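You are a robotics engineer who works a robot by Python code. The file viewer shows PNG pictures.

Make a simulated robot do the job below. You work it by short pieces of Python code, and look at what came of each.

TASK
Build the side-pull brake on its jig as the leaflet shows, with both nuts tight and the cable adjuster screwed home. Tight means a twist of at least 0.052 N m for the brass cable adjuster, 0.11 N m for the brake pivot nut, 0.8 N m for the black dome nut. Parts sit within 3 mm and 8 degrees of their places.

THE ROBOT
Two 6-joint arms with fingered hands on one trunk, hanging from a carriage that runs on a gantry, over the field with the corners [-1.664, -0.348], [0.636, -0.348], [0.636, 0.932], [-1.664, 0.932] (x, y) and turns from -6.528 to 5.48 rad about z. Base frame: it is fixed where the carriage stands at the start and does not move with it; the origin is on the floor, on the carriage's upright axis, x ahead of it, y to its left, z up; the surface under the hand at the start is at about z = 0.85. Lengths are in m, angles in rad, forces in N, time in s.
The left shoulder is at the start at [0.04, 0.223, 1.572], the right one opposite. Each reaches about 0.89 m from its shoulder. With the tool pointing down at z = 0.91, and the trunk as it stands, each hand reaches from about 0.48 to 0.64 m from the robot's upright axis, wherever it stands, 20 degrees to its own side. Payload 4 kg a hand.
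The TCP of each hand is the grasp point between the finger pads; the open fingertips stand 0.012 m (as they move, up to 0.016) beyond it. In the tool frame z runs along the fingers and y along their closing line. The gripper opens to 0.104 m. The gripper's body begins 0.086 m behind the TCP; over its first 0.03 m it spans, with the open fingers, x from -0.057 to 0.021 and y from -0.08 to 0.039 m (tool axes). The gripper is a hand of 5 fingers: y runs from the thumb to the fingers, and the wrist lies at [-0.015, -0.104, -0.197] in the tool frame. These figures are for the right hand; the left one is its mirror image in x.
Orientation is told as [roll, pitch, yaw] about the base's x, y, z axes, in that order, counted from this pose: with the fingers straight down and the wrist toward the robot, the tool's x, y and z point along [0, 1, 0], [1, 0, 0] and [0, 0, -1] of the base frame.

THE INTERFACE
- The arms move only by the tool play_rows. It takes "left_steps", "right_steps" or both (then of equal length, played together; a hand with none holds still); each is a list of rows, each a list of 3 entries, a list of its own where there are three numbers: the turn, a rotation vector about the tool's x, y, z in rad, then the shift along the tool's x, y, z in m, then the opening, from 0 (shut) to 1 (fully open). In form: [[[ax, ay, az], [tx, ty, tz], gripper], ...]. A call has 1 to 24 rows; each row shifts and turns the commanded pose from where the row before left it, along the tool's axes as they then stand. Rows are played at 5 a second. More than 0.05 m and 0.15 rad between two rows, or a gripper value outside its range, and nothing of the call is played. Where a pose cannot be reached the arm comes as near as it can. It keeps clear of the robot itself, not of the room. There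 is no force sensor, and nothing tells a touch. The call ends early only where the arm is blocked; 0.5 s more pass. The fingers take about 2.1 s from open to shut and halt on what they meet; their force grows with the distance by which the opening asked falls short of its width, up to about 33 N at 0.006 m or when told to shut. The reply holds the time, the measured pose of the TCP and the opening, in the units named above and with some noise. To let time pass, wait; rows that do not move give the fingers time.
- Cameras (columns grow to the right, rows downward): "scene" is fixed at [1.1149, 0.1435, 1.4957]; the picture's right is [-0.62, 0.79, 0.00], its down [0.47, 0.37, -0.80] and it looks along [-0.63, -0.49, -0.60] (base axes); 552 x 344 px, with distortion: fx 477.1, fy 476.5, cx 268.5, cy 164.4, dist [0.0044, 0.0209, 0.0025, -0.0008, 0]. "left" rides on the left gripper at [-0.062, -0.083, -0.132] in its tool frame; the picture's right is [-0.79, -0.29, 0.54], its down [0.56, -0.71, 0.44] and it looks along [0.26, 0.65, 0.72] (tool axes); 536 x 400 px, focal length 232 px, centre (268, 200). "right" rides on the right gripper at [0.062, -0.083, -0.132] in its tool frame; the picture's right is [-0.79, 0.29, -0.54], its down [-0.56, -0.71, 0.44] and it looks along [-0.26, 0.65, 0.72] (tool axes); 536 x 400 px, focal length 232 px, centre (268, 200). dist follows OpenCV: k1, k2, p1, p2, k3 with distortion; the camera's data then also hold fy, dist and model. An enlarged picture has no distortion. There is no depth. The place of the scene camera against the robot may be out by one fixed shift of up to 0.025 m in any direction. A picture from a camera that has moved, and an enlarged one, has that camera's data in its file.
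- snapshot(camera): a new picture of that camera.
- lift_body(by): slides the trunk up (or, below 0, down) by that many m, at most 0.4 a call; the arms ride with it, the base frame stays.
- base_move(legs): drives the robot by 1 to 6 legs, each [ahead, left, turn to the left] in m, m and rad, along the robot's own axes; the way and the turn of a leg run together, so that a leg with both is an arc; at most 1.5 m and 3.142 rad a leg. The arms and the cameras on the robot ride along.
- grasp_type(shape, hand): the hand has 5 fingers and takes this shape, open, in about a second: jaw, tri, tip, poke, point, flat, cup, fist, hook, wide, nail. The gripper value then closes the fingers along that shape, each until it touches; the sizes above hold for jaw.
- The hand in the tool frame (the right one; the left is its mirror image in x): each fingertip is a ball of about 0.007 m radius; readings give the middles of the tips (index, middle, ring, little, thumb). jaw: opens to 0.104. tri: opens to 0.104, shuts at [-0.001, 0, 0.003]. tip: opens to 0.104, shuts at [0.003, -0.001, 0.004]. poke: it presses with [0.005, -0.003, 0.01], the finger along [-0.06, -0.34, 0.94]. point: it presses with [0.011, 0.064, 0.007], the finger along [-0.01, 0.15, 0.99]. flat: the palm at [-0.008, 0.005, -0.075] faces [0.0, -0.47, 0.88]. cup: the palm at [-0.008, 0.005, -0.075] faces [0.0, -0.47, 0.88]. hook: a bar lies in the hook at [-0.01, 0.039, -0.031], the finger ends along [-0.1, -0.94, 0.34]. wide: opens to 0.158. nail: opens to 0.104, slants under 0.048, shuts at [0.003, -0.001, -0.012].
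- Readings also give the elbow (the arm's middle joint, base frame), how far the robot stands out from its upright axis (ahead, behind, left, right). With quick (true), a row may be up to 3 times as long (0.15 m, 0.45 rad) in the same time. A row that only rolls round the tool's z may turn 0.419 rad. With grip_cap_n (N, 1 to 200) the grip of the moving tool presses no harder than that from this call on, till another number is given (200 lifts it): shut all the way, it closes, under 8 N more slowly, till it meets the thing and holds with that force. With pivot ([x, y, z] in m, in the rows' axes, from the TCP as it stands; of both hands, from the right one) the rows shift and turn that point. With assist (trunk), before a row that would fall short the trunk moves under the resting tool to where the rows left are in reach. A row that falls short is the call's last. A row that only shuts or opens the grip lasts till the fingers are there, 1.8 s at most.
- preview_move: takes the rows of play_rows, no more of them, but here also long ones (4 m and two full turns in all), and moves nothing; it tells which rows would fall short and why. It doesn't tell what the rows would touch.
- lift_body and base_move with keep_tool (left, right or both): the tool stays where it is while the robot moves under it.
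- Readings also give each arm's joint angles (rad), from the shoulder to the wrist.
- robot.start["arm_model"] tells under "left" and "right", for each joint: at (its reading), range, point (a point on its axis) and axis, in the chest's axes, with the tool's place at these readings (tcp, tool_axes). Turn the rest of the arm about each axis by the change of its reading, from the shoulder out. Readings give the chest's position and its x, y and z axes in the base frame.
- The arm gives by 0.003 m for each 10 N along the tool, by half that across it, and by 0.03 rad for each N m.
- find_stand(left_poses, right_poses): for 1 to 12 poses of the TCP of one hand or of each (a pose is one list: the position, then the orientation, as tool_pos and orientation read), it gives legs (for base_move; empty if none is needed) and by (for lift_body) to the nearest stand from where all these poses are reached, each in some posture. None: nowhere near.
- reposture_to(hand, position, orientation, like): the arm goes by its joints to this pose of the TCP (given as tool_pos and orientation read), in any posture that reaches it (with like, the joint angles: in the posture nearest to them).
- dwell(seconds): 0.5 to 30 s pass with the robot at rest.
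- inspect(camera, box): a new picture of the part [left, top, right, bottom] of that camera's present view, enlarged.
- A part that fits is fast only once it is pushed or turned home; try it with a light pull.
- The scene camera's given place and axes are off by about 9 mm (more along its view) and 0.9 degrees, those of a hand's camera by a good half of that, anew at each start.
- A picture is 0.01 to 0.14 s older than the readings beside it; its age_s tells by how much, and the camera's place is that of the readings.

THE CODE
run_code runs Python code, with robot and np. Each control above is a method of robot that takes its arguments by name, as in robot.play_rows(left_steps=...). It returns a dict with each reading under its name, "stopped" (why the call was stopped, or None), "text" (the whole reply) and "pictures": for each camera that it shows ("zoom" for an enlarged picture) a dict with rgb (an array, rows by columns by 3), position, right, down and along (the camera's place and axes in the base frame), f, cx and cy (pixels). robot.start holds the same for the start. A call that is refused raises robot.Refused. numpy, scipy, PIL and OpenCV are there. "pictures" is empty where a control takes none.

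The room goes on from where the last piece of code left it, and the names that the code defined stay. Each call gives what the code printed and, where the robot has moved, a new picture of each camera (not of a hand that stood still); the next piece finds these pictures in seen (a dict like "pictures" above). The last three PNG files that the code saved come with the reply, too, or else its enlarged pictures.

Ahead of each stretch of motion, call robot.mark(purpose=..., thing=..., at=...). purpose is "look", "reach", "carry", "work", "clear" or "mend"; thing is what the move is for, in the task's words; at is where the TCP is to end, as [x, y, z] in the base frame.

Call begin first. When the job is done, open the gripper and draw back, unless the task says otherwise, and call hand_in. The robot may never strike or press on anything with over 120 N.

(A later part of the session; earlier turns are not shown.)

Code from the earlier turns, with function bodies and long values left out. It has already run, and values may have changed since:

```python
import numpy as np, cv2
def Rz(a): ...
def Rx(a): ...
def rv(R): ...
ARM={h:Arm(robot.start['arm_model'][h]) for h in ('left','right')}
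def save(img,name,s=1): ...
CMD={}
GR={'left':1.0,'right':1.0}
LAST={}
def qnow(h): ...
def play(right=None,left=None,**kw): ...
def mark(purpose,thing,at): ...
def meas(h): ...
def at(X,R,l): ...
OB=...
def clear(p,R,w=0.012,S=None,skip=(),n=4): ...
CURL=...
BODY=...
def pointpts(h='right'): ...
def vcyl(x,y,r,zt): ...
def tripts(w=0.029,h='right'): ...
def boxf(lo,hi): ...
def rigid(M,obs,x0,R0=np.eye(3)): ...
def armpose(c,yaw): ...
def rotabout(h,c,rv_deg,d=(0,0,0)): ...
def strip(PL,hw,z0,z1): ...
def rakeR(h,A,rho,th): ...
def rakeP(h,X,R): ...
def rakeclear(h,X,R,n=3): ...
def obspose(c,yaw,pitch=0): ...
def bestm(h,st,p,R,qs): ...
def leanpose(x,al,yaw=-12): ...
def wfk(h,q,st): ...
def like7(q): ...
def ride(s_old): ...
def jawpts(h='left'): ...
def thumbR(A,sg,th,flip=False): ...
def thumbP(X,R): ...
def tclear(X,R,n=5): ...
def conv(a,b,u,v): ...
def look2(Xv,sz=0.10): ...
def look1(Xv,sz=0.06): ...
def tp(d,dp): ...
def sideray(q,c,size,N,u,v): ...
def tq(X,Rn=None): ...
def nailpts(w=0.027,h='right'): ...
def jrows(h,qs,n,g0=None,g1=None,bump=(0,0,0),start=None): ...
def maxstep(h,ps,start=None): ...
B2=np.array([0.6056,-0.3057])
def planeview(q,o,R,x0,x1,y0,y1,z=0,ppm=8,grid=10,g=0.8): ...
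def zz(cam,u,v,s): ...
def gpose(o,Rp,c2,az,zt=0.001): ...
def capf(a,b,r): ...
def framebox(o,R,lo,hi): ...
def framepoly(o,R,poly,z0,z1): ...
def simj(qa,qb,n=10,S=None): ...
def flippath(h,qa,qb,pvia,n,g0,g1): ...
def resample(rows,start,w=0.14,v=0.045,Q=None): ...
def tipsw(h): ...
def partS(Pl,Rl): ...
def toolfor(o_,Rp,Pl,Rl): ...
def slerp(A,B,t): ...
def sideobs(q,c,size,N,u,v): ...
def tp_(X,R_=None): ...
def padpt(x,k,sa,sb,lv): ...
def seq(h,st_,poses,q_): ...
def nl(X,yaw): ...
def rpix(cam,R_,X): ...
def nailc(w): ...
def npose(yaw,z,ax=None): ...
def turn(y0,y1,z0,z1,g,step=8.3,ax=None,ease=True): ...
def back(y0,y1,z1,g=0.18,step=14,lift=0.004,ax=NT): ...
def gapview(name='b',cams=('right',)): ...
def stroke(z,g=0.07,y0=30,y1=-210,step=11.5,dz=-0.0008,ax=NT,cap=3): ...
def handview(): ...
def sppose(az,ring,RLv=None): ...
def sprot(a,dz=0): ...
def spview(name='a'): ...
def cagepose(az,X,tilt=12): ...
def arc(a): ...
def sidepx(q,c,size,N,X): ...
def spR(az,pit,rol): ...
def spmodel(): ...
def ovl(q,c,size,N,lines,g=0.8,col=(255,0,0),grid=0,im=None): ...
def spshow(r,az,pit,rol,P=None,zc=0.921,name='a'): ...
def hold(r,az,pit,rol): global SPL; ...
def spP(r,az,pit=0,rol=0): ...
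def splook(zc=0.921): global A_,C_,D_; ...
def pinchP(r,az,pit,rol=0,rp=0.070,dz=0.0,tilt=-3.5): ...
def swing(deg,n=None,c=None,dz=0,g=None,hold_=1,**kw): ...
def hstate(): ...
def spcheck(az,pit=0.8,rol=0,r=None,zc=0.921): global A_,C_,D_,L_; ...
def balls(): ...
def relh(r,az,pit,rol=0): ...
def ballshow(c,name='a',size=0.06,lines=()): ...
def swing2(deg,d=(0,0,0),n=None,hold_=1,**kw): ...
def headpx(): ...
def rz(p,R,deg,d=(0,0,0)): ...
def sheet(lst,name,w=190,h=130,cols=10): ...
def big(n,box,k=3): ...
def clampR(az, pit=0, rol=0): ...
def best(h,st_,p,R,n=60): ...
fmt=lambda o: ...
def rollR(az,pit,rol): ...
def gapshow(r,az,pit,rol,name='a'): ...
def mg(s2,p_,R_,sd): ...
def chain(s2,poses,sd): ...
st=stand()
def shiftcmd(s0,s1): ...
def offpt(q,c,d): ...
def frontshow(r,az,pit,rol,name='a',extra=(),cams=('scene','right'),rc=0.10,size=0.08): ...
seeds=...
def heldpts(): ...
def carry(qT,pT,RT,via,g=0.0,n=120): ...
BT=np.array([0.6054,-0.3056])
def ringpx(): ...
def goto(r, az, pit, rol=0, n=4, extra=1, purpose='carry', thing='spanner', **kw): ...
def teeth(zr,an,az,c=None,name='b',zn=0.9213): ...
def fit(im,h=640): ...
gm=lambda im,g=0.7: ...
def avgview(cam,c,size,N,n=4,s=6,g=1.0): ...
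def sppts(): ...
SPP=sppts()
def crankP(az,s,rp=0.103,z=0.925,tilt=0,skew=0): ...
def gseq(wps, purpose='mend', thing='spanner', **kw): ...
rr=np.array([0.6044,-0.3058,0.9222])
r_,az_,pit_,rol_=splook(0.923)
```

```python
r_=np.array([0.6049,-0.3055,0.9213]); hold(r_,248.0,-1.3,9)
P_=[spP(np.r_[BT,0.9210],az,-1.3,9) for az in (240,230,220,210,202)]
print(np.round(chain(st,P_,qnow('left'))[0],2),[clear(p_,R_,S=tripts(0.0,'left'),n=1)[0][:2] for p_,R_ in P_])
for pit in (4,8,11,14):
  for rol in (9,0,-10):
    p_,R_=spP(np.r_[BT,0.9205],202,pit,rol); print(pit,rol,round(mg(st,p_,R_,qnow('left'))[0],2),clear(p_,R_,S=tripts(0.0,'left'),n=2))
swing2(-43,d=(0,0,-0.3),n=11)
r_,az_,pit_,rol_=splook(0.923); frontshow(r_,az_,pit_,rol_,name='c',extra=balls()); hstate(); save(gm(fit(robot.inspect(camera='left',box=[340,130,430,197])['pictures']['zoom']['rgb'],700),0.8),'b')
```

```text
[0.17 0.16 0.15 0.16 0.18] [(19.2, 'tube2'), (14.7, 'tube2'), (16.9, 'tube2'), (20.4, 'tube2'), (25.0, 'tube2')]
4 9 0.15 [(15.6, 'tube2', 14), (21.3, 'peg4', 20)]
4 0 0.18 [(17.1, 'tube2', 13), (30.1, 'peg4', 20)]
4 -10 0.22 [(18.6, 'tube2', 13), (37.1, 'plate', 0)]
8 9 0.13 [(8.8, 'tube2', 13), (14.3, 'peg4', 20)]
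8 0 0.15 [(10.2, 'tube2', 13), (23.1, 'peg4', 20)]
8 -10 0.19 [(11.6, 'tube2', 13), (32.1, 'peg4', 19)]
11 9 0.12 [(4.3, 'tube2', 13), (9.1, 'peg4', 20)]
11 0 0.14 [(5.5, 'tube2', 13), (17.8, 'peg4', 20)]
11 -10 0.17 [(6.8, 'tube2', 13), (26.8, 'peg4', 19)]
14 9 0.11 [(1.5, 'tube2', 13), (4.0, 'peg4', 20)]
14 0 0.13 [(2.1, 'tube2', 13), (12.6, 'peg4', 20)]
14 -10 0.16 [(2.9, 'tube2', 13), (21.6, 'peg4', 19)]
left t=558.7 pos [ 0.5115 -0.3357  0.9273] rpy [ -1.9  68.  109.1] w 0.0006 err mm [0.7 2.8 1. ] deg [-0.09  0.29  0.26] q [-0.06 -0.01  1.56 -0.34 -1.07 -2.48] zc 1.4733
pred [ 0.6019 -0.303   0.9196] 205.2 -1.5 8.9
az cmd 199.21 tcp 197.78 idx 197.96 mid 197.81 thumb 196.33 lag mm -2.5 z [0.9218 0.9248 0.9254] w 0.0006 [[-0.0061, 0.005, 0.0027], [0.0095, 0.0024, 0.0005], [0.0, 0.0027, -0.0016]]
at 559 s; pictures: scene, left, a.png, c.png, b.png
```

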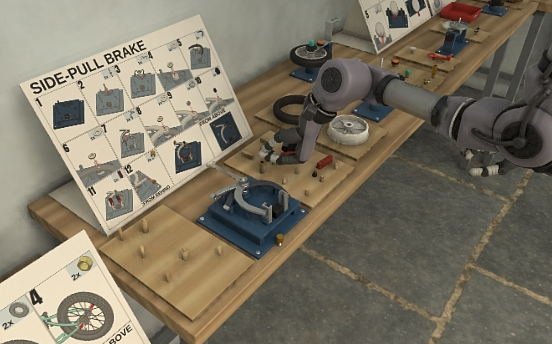

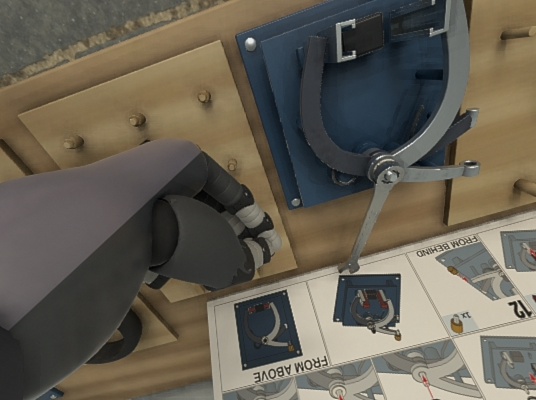

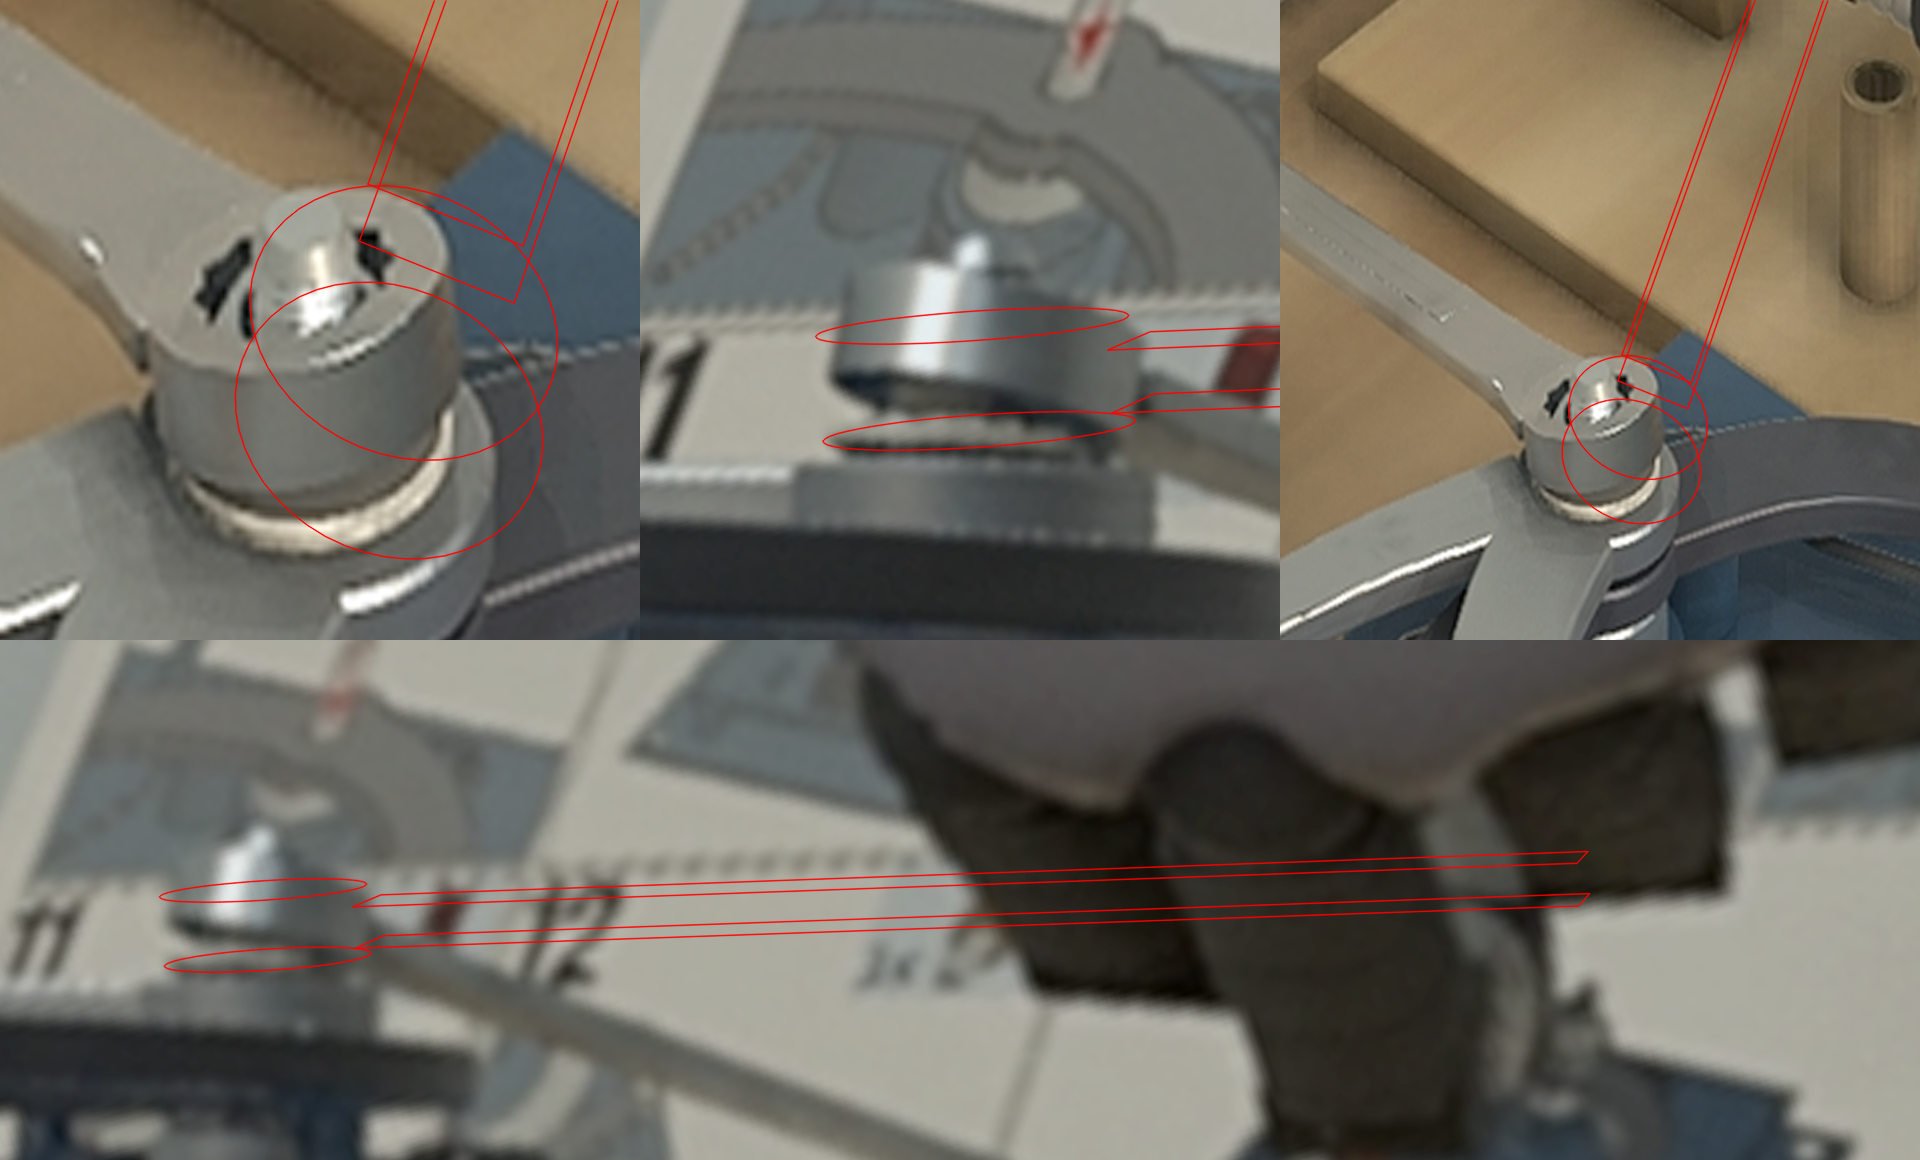

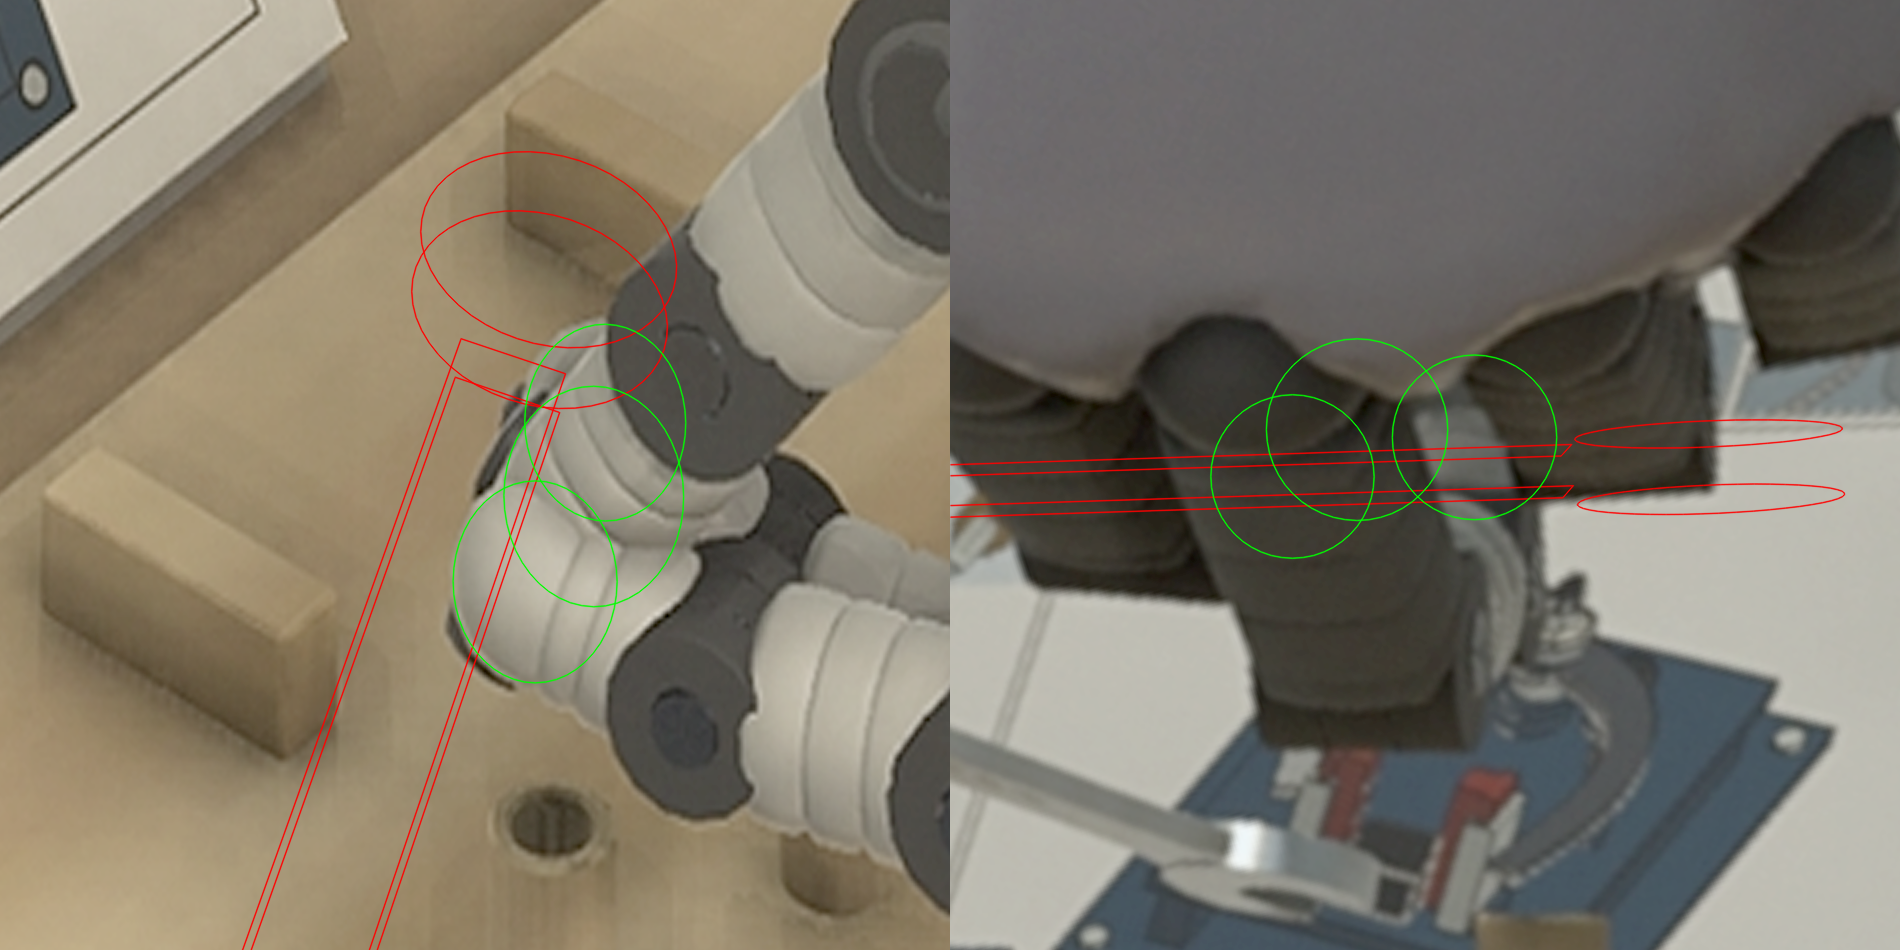

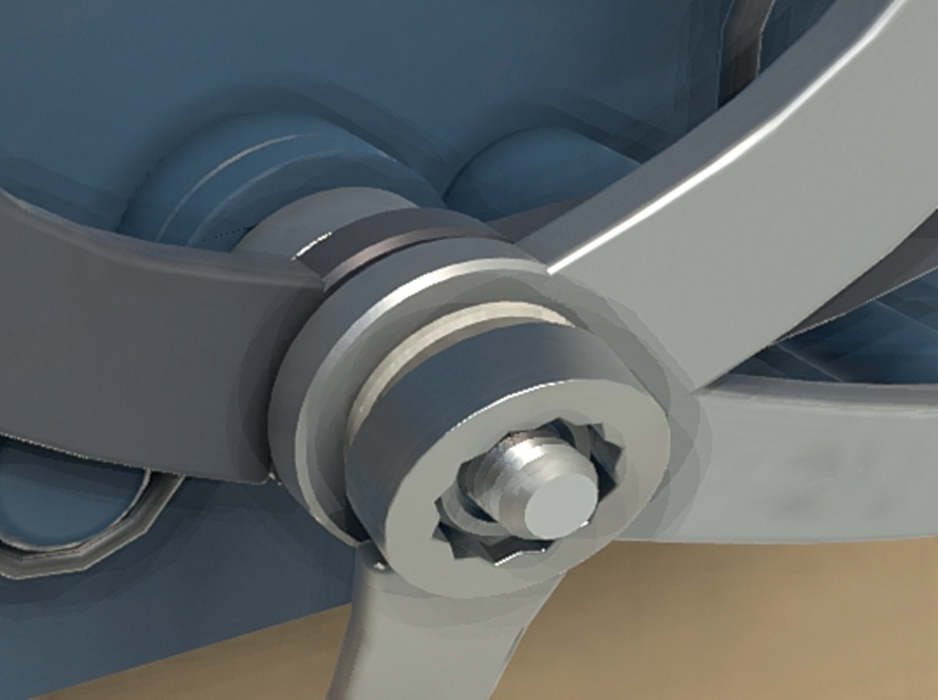

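```python
r_=np.array([0.6054,-0.3066,0.9213]); a_=(252,16.5,0)
spcheck(*a_,r=r_,zc=0.921); frontshow(r_,*a_,name='c')
```

```text
at 559 s; pictures: a.png, b.png, c.png
```

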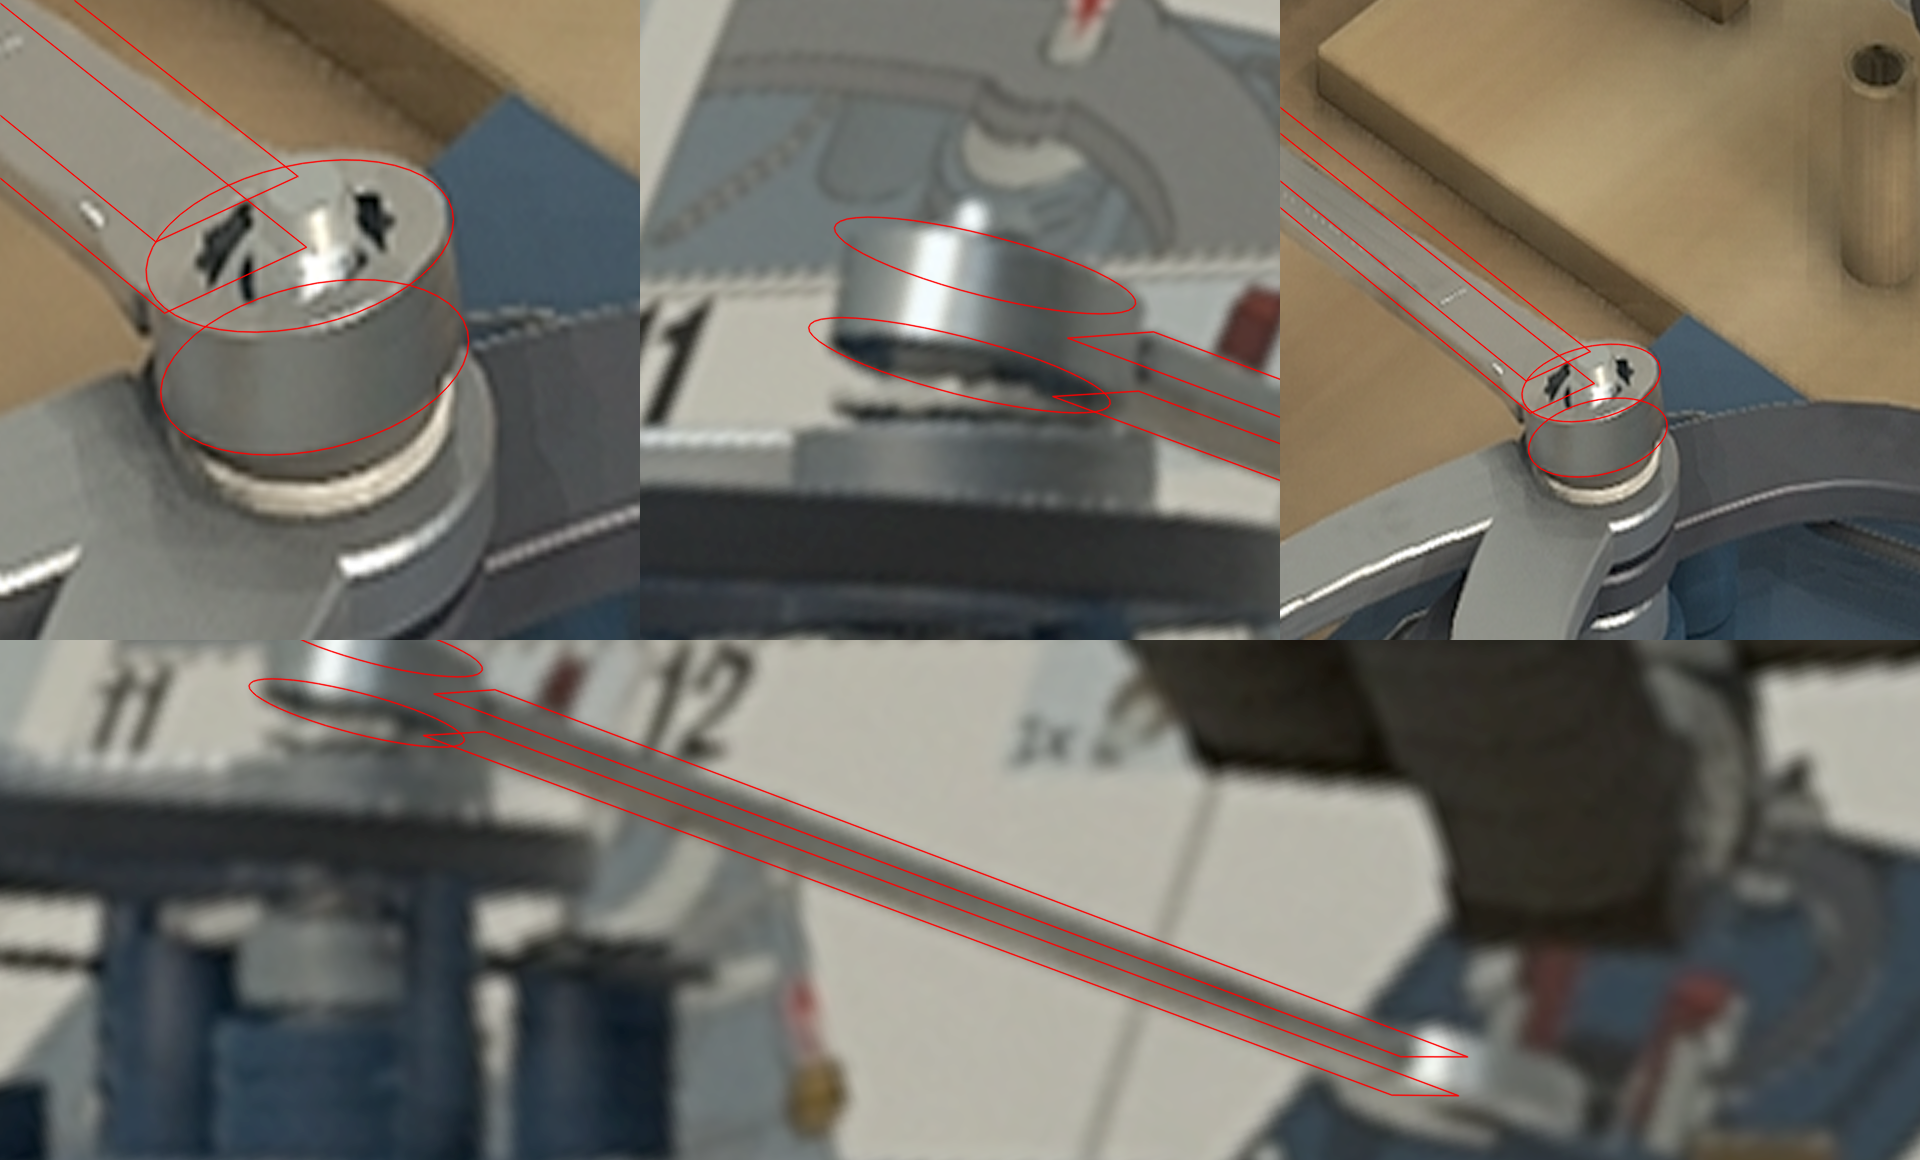

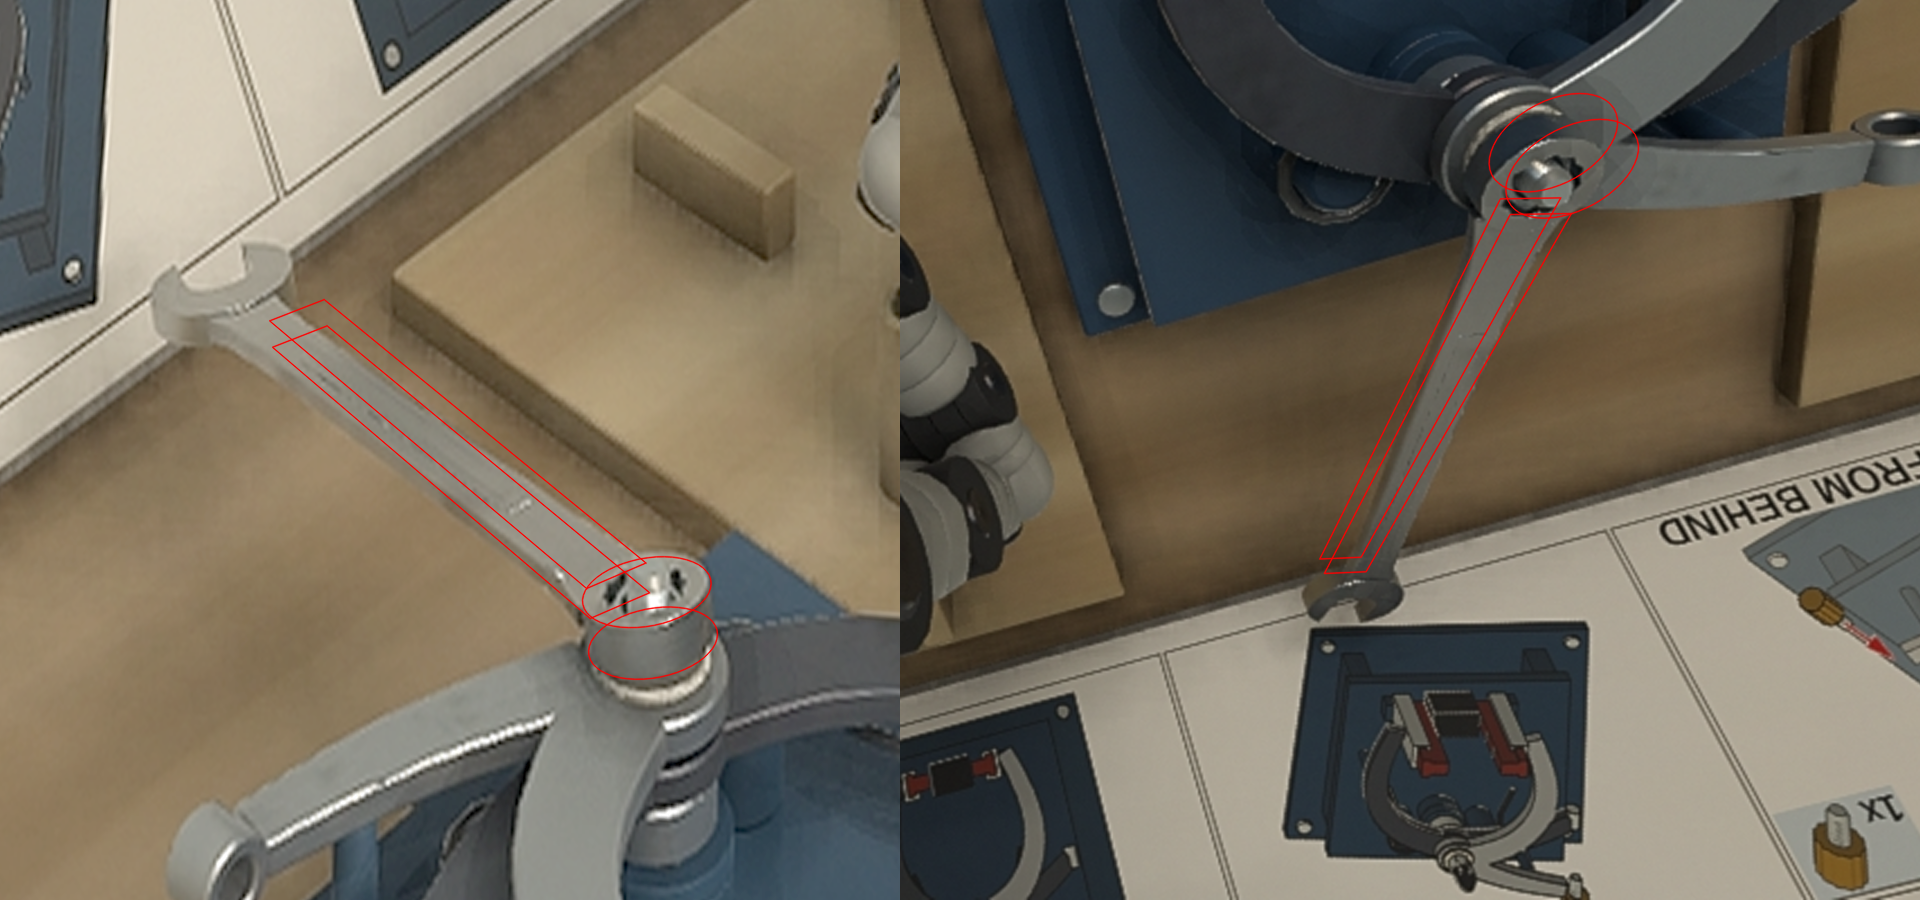

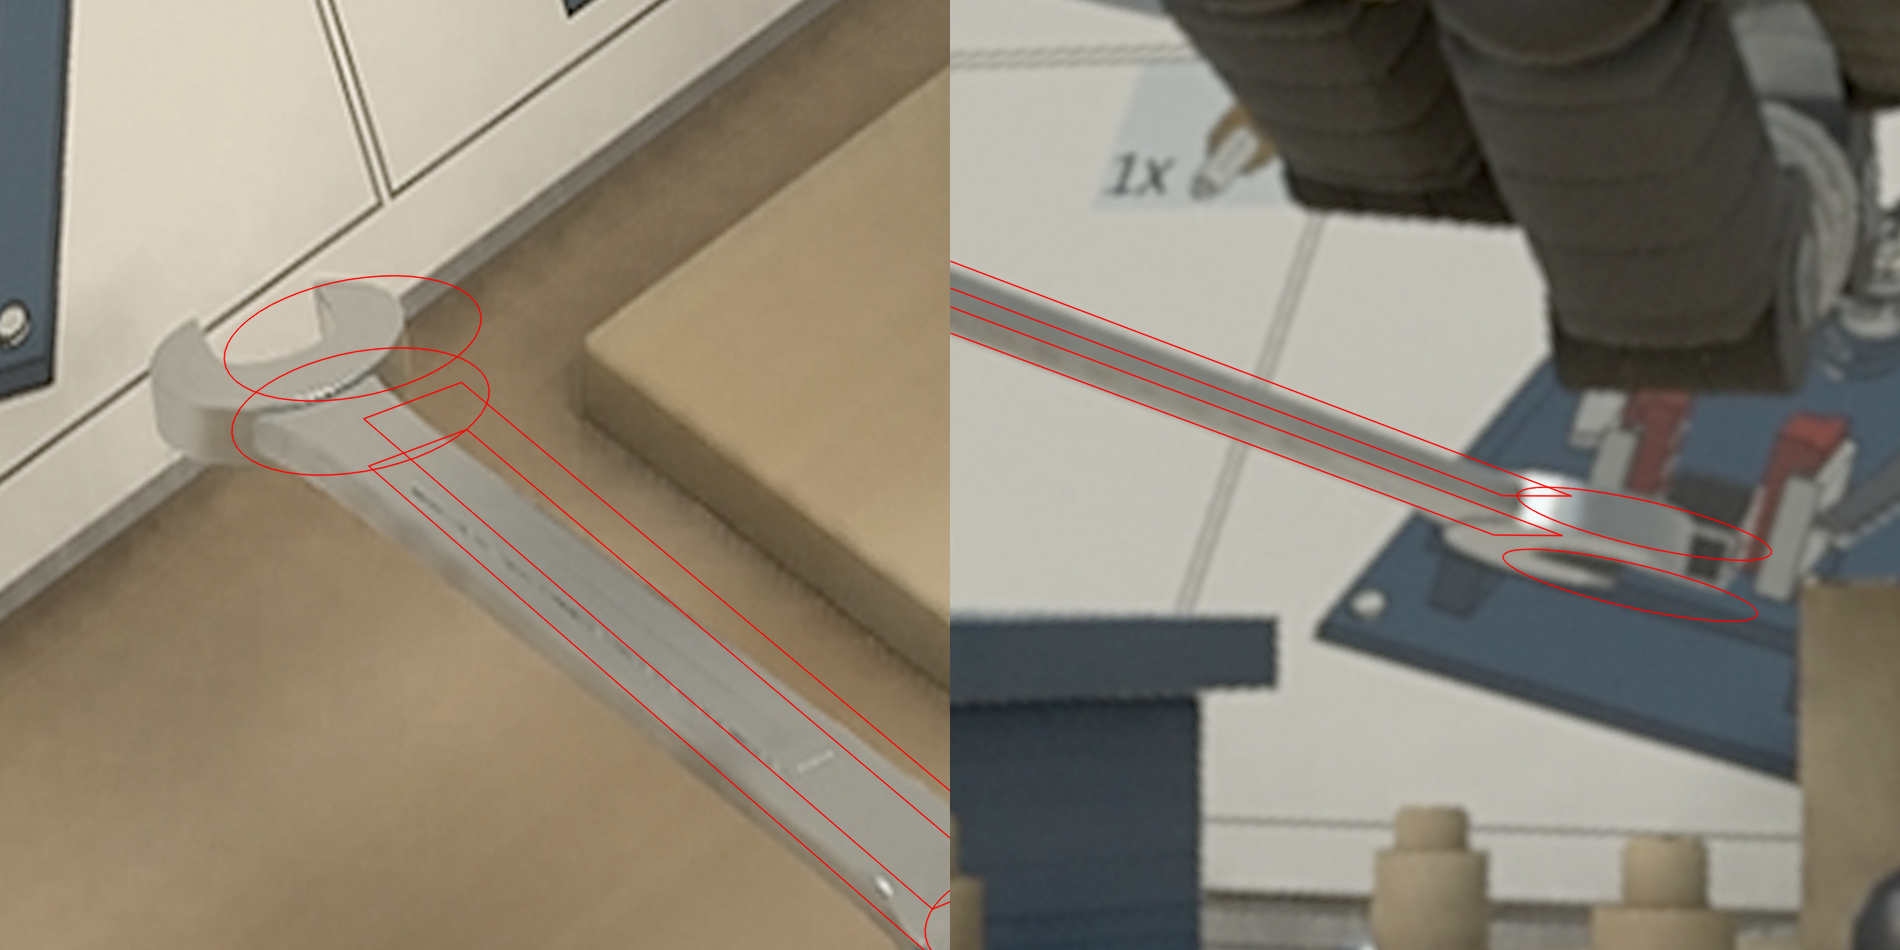

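```python
print(CURL,BODY)
HR=np.array([0.6050,-0.3068,0.9211]); HA=(255.5,15.6,0)
frontshow(HR,*HA,name='c')
def cageP(r,az,pit,rol=0,s=1,loc=(-0.002,0.004,-0.016),tilt=0,rp=0.123,skew=0):
    Rs=spR(az,pit,rol); R_=Rs@Rz(np.radians(skew))@(np.diag([-1,1,-1.]) if s>0 else np.diag([1,-1,-1.]))@Rx(np.radians(tilt))
    return at(np.array(r)+Rs@[rp,0,0],R_,np.array(loc)),R_
def spsd(X):  # signed distance to the spanner, in its frame
    hd=np.c_[np.hypot(X[:,0]-0.123,X[:,1])-0.01125,np.abs(X[:,2])-0.00275]
    d1=np.linalg.norm(np.maximum(hd,0),axis=1)+np.minimum(hd.max(1),0)
    b=np.abs(X-[0.06,0,0])-[0.055,0.0047,0.00175]; d2=np.linalg.norm(np.maximum(b,0),axis=1)+np.minimum(b.max(1),0)
    return np.minimum(d1,d2)
def dense(S,k=4):
    return np.vstack([S]+[S[:-1]+(S[1:]-S[:-1])*t for t in ()])
for tilt in (0,-10,10):
    p_,R_=cageP(HR,*HA,tilt=tilt); print('tilt',tilt,'toolz',R_[:,2].round(2),'tooly',R_[:,1].round(2),best('left',st,p_,R_,n=10)[:1],clear(p_,R_,S=tripts(0.035,'left'),n=2))
```

```text
[((-10, 34, -83), (-10, 34, -30), 10, 9, 6), ((-10, 34, -30), (-10, 5, -31), 9, 8, 4), ((-10, 5, -31), (-10.4, -4, -47), 8, 7, 3), ((-31, 29, -83), (-30, 27, -35.5), 10, 9, 6), ((-30, 27, -35.5), (-28, 0, -40), 9, 8, 4), ((-28, 0, -40), (-27, -6.6, -57), 8, 7, 3), ((-50, 22, -85), (-48, 19, -45), 9, 8, 6), ((-48, 19, -45), (-45, -3, -47), 8, 7, 4)] [((-40, 0, -100), (-35, -40, -135), 18, 20, 3), ((5, 0, -100), (0, -40, -135), 18, 20, 3), ((-15, -60, -150), (-15, -104, -197), 35, 50, 3), ((62, -83, -132), (70, -103, -154), 20, 22, 2)]
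tilt 0 toolz [ 0.07  0.26 -0.96] tooly [ 0.97 -0.25  0.  ] [] [(10.4, 'table', 0), (15.8, 'leaflet', 70)]
tilt -10 toolz [ 0.23  0.21 -0.95] tooly [ 0.94 -0.29  0.17] [] [(8.1, 'table', 26), (16.0, 'leaflet', 71)]
tilt 10 toolz [-0.1   0.3  -0.95] tooly [ 0.97 -0.2  -0.17] [] [(7.3, 'table', 0), (14.1, 'leaflet', 71)]
at 559 s; pictures: c.png
```

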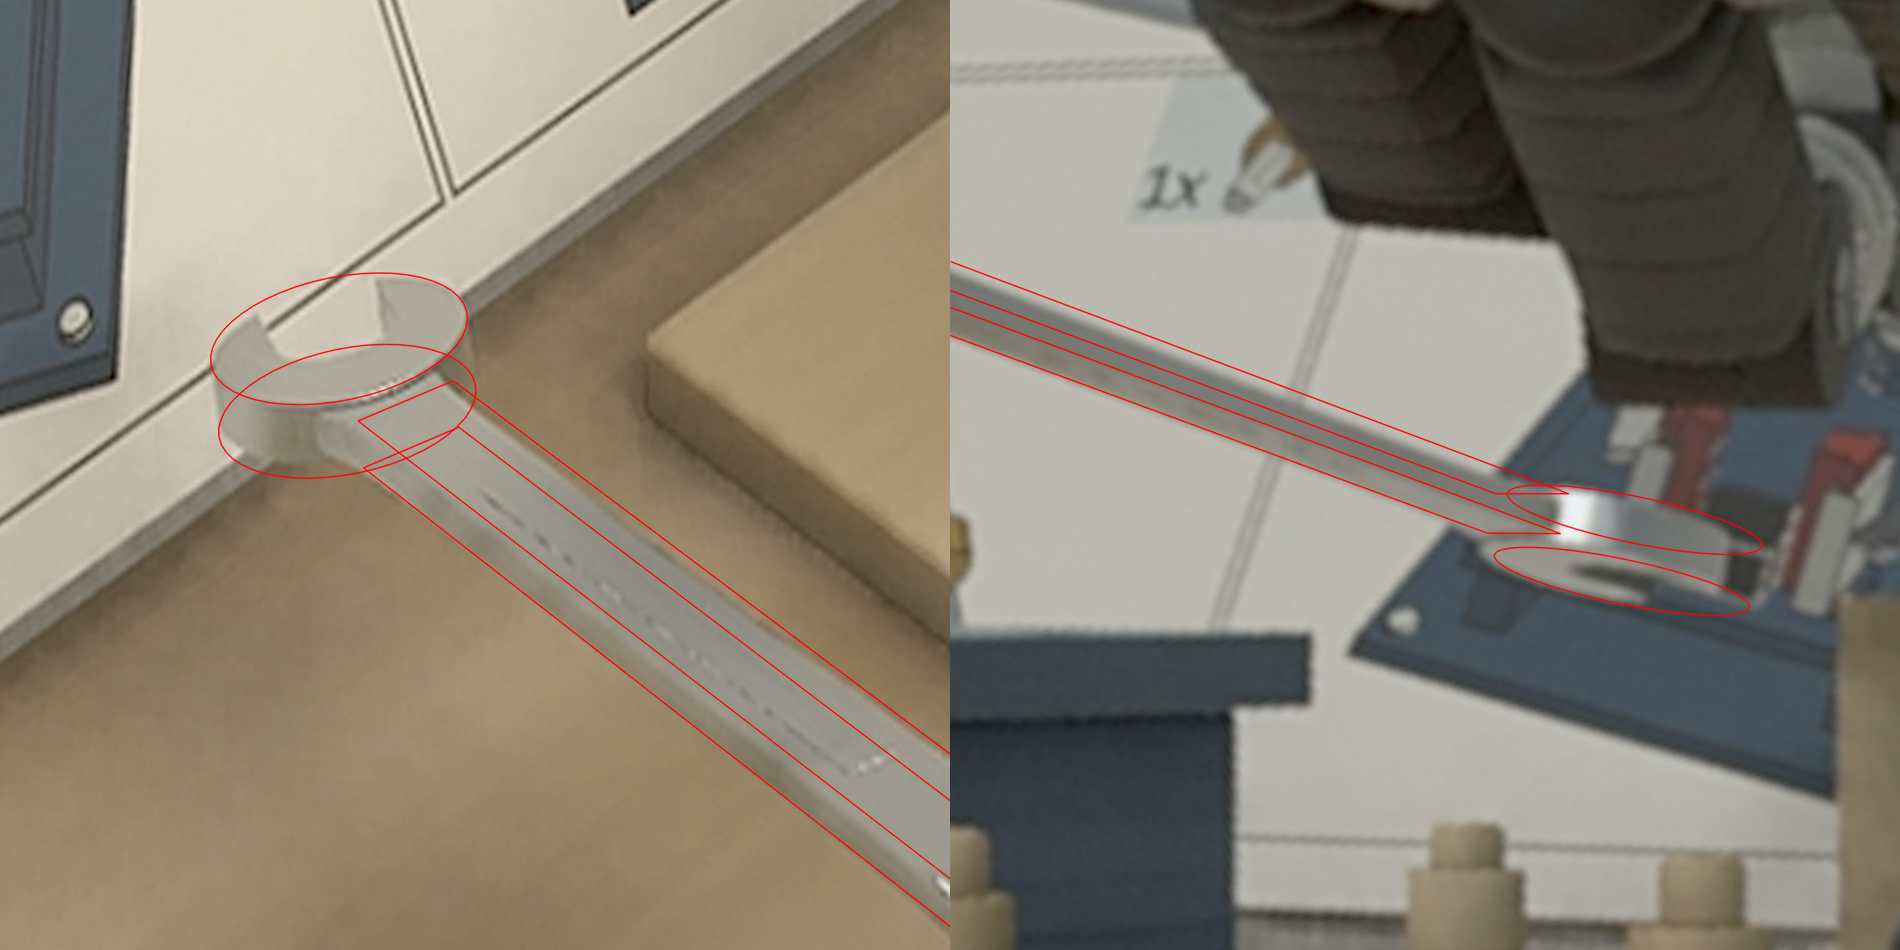

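```python
def cageP(r,az,pit,lean=0,s=1,loc=(-0.002,0.004,-0.016),tilt=0,rp=0.1225,skew=0):
    R_=Rz(np.radians(skew))@spR(az,lean,0)@(np.diag([-1,1,-1.]) if s>0 else np.diag([1,-1,-1.]))@Rx(np.radians(tilt))
    return at(np.array(r)+spR(az,pit,0)@[rp,0,0],R_,np.array(loc)),R_
qs0=np.array([0.4,0.1,1.0,-0.5,-1.3,1.6])
def spclear(p_,R_,r,a,S):
    X=(p_+S[:,:3]@R_.T-r)@spR(*a); d=spsd(X)-S[:,3]; return d
for lean in (0,5):
  for tilt in (0,-10,-20,10):
    p_,R_=cageP(HR,255.5,15.6,lean,tilt=tilt); m,q=mg(st,p_,R_,qs0)
    azs=np.arange(255,29,-15); ms=chain(st,[cageP(np.r_[BT,0.920],az,-4.5,0,tilt=tilt) for az in azs],qs0)[0]
    d=spclear(p_,R_,HR,HA,tripts(0.011,'left'))*1000
    print(lean,tilt,round(m,2),np.round(q,2),clear(p_,R_,S=tripts(0.035,'left'),n=2),'idx',d[:13].min().round(1),'mid',d[13:26].min().round(1),'th',d[26:38].min().round(1),'rest',d[38:].min().round(1))
    if lean==0: print('   ',dict(zip(azs.tolist(),np.round(ms,2).tolist())))
```

```text
0 0 0.26 [ 0.55  0.11  0.56 -0.62 -1.12  1.75] [(11.4, 'table', 0), (17.0, 'boards', 26)] idx 0.7 mid 4.1 th 2.0 rest 3.3
    {255: 0.29, 240: 0.26, 225: 0.24, 210: 0.23, 195: 0.25, 180: 0.31, 165: 0.41, 150: 0.55, 135: 0.63, 120: 0.67, 105: 0.77, 90: 0.76, 75: 0.51, 60: 0.27, 45: 0.11, 30: 0.1}
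0 -10 0.1 [ 0.58  0.08  0.4  -0.88 -1.09  1.95] [(6.8, 'table', 26), (18.5, 'boards', 26)] idx 0.1 mid 3.7 th 2.0 rest 3.8
    {255: 0.25, 240: 0.22, 225: 0.2, 210: 0.2, 195: 0.23, 180: 0.29, 165: 0.41, 150: 0.59, 135: 0.66, 120: 0.72, 105: 0.8, 90: 0.71, 75: 0.4, 60: 0.13, 45: -1.0, 30: -1.0}
0 -20 -1 [ 0.66  0.05  0.33 -1.13 -1.08  2.2 ] [(2.7, 'table', 26), (19.5, 'boards', 28)] idx 0.2 mid 3.2 th 2.2 rest 3.7
    {255: 0.22, 240: 0.2, 225: 0.19, 210: 0.2, 195: 0.23, 180: 0.28, 165: 0.41, 150: 0.62, 135: 0.68, 120: 0.73, 105: 0.85, 90: 0.58, 75: 0.23, 60: -1.0, 45: -1.0, 30: -1.0}
0 10 0.33 [ 0.55  0.16  0.63 -0.37 -1.15  1.59] [(8.2, 'table', 0), (17.9, 'boards', 26)] idx 1.1 mid 4.6 th 2.0 rest 3.0
    {255: 0.34, 240: 0.31, 225: 0.28, 210: 0.27, 195: 0.28, 180: 0.32, 165: 0.39, 150: 0.5, 135: 0.63, 120: 0.65, 105: 0.7, 90: 0.73, 75: 0.57, 60: 0.39, 45: 0.24, 30: 0.16}
5 0 0.08 [ 0.65  0.11  0.38 -0.64 -1.12  1.74] [(10.9, 'table', 0), (17.4, 'boards', 26)] idx 0.9 mid 4.1 th 2.0 rest 6.4
5 -10 -0.14 [ 0.71  0.07  0.16 -0.91 -1.07  1.98] [(7.1, 'table', 26), (19.1, 'boards', 26)] idx 0.2 mid 3.5 th 2.0 rest 6.9
5 -20 -1 [ 0.72  0.05  0.33 -1.11 -1.11  2.14] [(3.0, 'table', 26), (19.9, 'boards', 28)] idx 0.1 mid 3.2 th 2.2 rest 6.7
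5 10 0.15 [ 0.66  0.15  0.45 -0.4  -1.15  1.58] [(7.7, 'table', 0), (18.3, 'boards', 26)] idx 1.2 mid 4.5 th 2.0 rest 5.8
at 559 s; pictures: none, as the robot has not moved
```

```python
pG,RG=cageP(HR,255.5,15.6,2,loc=(-0.002,0.0035,-0.015)); pU=pG+[0,0,0.036]
m,qU=mg(st,pU,RG,qs0); print(pU.round(4),m,qU.round(2))
p0=CMD['left'][0]
def spw(X): return spsd((X-HR)@spR(*HA))
OB['spanner']=spw
for v1,v2 in (([0.50,-0.33,1.00],[0.56,-0.40,1.03]),([0.51,-0.32,1.03],[0.56,-0.38,1.05]),([0.50,-0.32,0.98],[0.55,-0.39,1.00])):
    rows,Q=carry(qU,pU,RG,[np.array(v1),np.array(v2)],g=0.0)
    cl=[clear(p_,R_,S=tripts(0.037,'left'),n=1)[0] for p_,R_,_ in rows]
    print(len(rows),[(c[0],c[1]) for c in cl[::3]],min(cl),round(min(ARM['left'].margin(q) for q in Q),2),np.abs(Q[:,2]).min().round(2))
```

```text
[ 0.5727 -0.4177  0.9092] 0.28991456449601033 [ 0.51  0.11  0.76 -0.57 -1.28  1.62]
32 [(13.7, 'tube2'), (29.1, 'tube2'), (43.7, 'tube2'), (59.7, 'tube2'), (72.7, 'tube2'), (86.9, 'tube2'), (83.9, 'spanner'), (76.5, 'spanner'), (65.9, 'spanner'), (47.8, 'spanner'), (21.3, 'spanner')] (11.3, 'spanner', 0) 0.13 0.76
32 [(16.2, 'tube2'), (38.1, 'tube2'), (57.4, 'tube2'), (75.2, 'tube2'), (90.6, 'tube2'), (98.0, 'bolt'), (94.4, 'bolt'), (86.0, 'spanner'), (72.0, 'spanner'), (53.4, 'spanner'), (20.8, 'spanner')] (11.3, 'spanner', 0) 0.13 0.76
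31 [(12.2, 'tube2'), (24.9, 'tube2'), (34.7, 'tube2'), (45.9, 'tube2'), (56.2, 'tube2'), (68.0, 'tube2'), (69.1, 'spanner'), (57.8, 'spanner'), (45.8, 'spanner'), (31.2, 'spanner'), (11.3, 'spanner')] (11.3, 'spanner', 0) 0.13 0.76
at 559 s; pictures: none, as the robot has not moved
```

```python
rows,Q=carry(qU,pU,RG,[np.array([0.50,-0.33,1.00]),np.array([0.56,-0.40,1.03])],g=0.0)
rows=[(p_,R_,float(0.36*np.clip((i-1)/10,0,1))) for i,(p_,R_,_) in enumerate(rows)]; rows.append(rows[-1])
mark('reach','spanner',pU); play(left=rows[:17],grip_cap_n=2); 
if LAST.get('stopped') is None: play(left=rows[17:])
print(LAST['left_fingertips'])
frontshow(HR,*HA,name='c',extra=balls(),rc=0.115,size=0.11); relh(HR,*HA)
```

```text
Traceback (most recent call last):
  File "code377", line 3, in <module>
    mark('reach','spanner',pU); play(left=rows[:17],grip_cap_n=2);
                                ~~~~^^^^^^^^^^^^^^^^^^^^^^^^^^^^^
Refused: row 14 steps farther than a row can; nothing moved
at 559 s; pictures: scene
```

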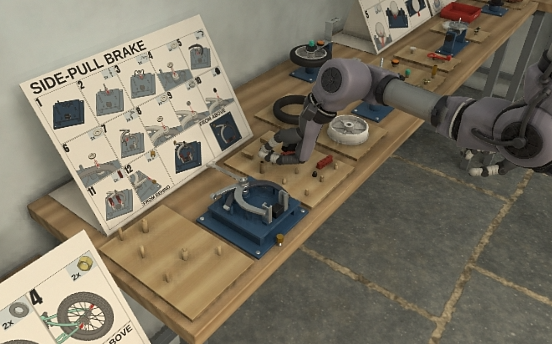

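```python
print(np.round(CMD['left'][0],4),GR['left'])
rows,Q=carry(qU,pU,RG,[np.array([0.50,-0.33,1.00]),np.array([0.56,-0.40,1.03])],g=0.0,n=400)
def steps(rows,h='left'):
    P=[CMD[h][0]]+[r[0] for r in rows]; Rr=[CMD[h][1]]+[r[1] for r in rows]
    return max(np.linalg.norm(P[i+1]-P[i]) for i in range(len(rows))),max(np.linalg.norm(rv(Rr[i].T@Rr[i+1])) for i in range(len(rows)))
print(len(rows),steps(rows))
rows=[(p_,R_,float(0.36*np.clip((i-1)/10,0,1))) for i,(p_,R_,_) in enumerate(rows)]; rows.append(rows[-1])
mark('reach','spanner',pU); play(left=rows[:17],grip_cap_n=2); 
if LAST.get('stopped') is None: play(left=rows[17:])
print(LAST['left_fingertips'])
frontshow(HR,*HA,name='c',extra=balls(),rc=0.115,size=0.11); relh(HR,*HA)
```

```text
[ 0.5108 -0.3386  0.9263] 0.0
32 (np.float64(0.011670451368951422), np.float64(0.13185124196036335))
left t=562.5 pos [ 0.5337 -0.3706  0.9929] rpy [  39.2   15.1 -109.1] w 0.0359 err mm [ 0.4 -0.4  3. ] deg [-0.25  0.1   0.31] q [ 0.14  0.04  1.55 -0.46 -1.18 -0.38] zc 1.4733
left t=566.2 pos [ 0.5752 -0.4162  0.9102] rpy [  1.9   0.1 -14.4] w 0.0359 err mm [2.5 1.5 1. ] deg [-0.05  0.07  0.14] q [ 0.5   0.12  0.78 -0.56 -1.29  1.62] zc 1.4733
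[[-0.0081, 0.0256, 0.0031], [0.0109, 0.0254, 0.0044], [0.026, -0.0069, -0.0563], [0.0427, -0.01, -0.0626], [-0.0005, -0.0259, 0.0031]]
idx,mid,thumb in spanner frame (mm)
 [[120.6  24.2  18.9]
 [102.5  23.9  13.1]
 [113.4 -27.4  17.2]] 0.0359
at 566 s; pictures: scene, left, c.png
```

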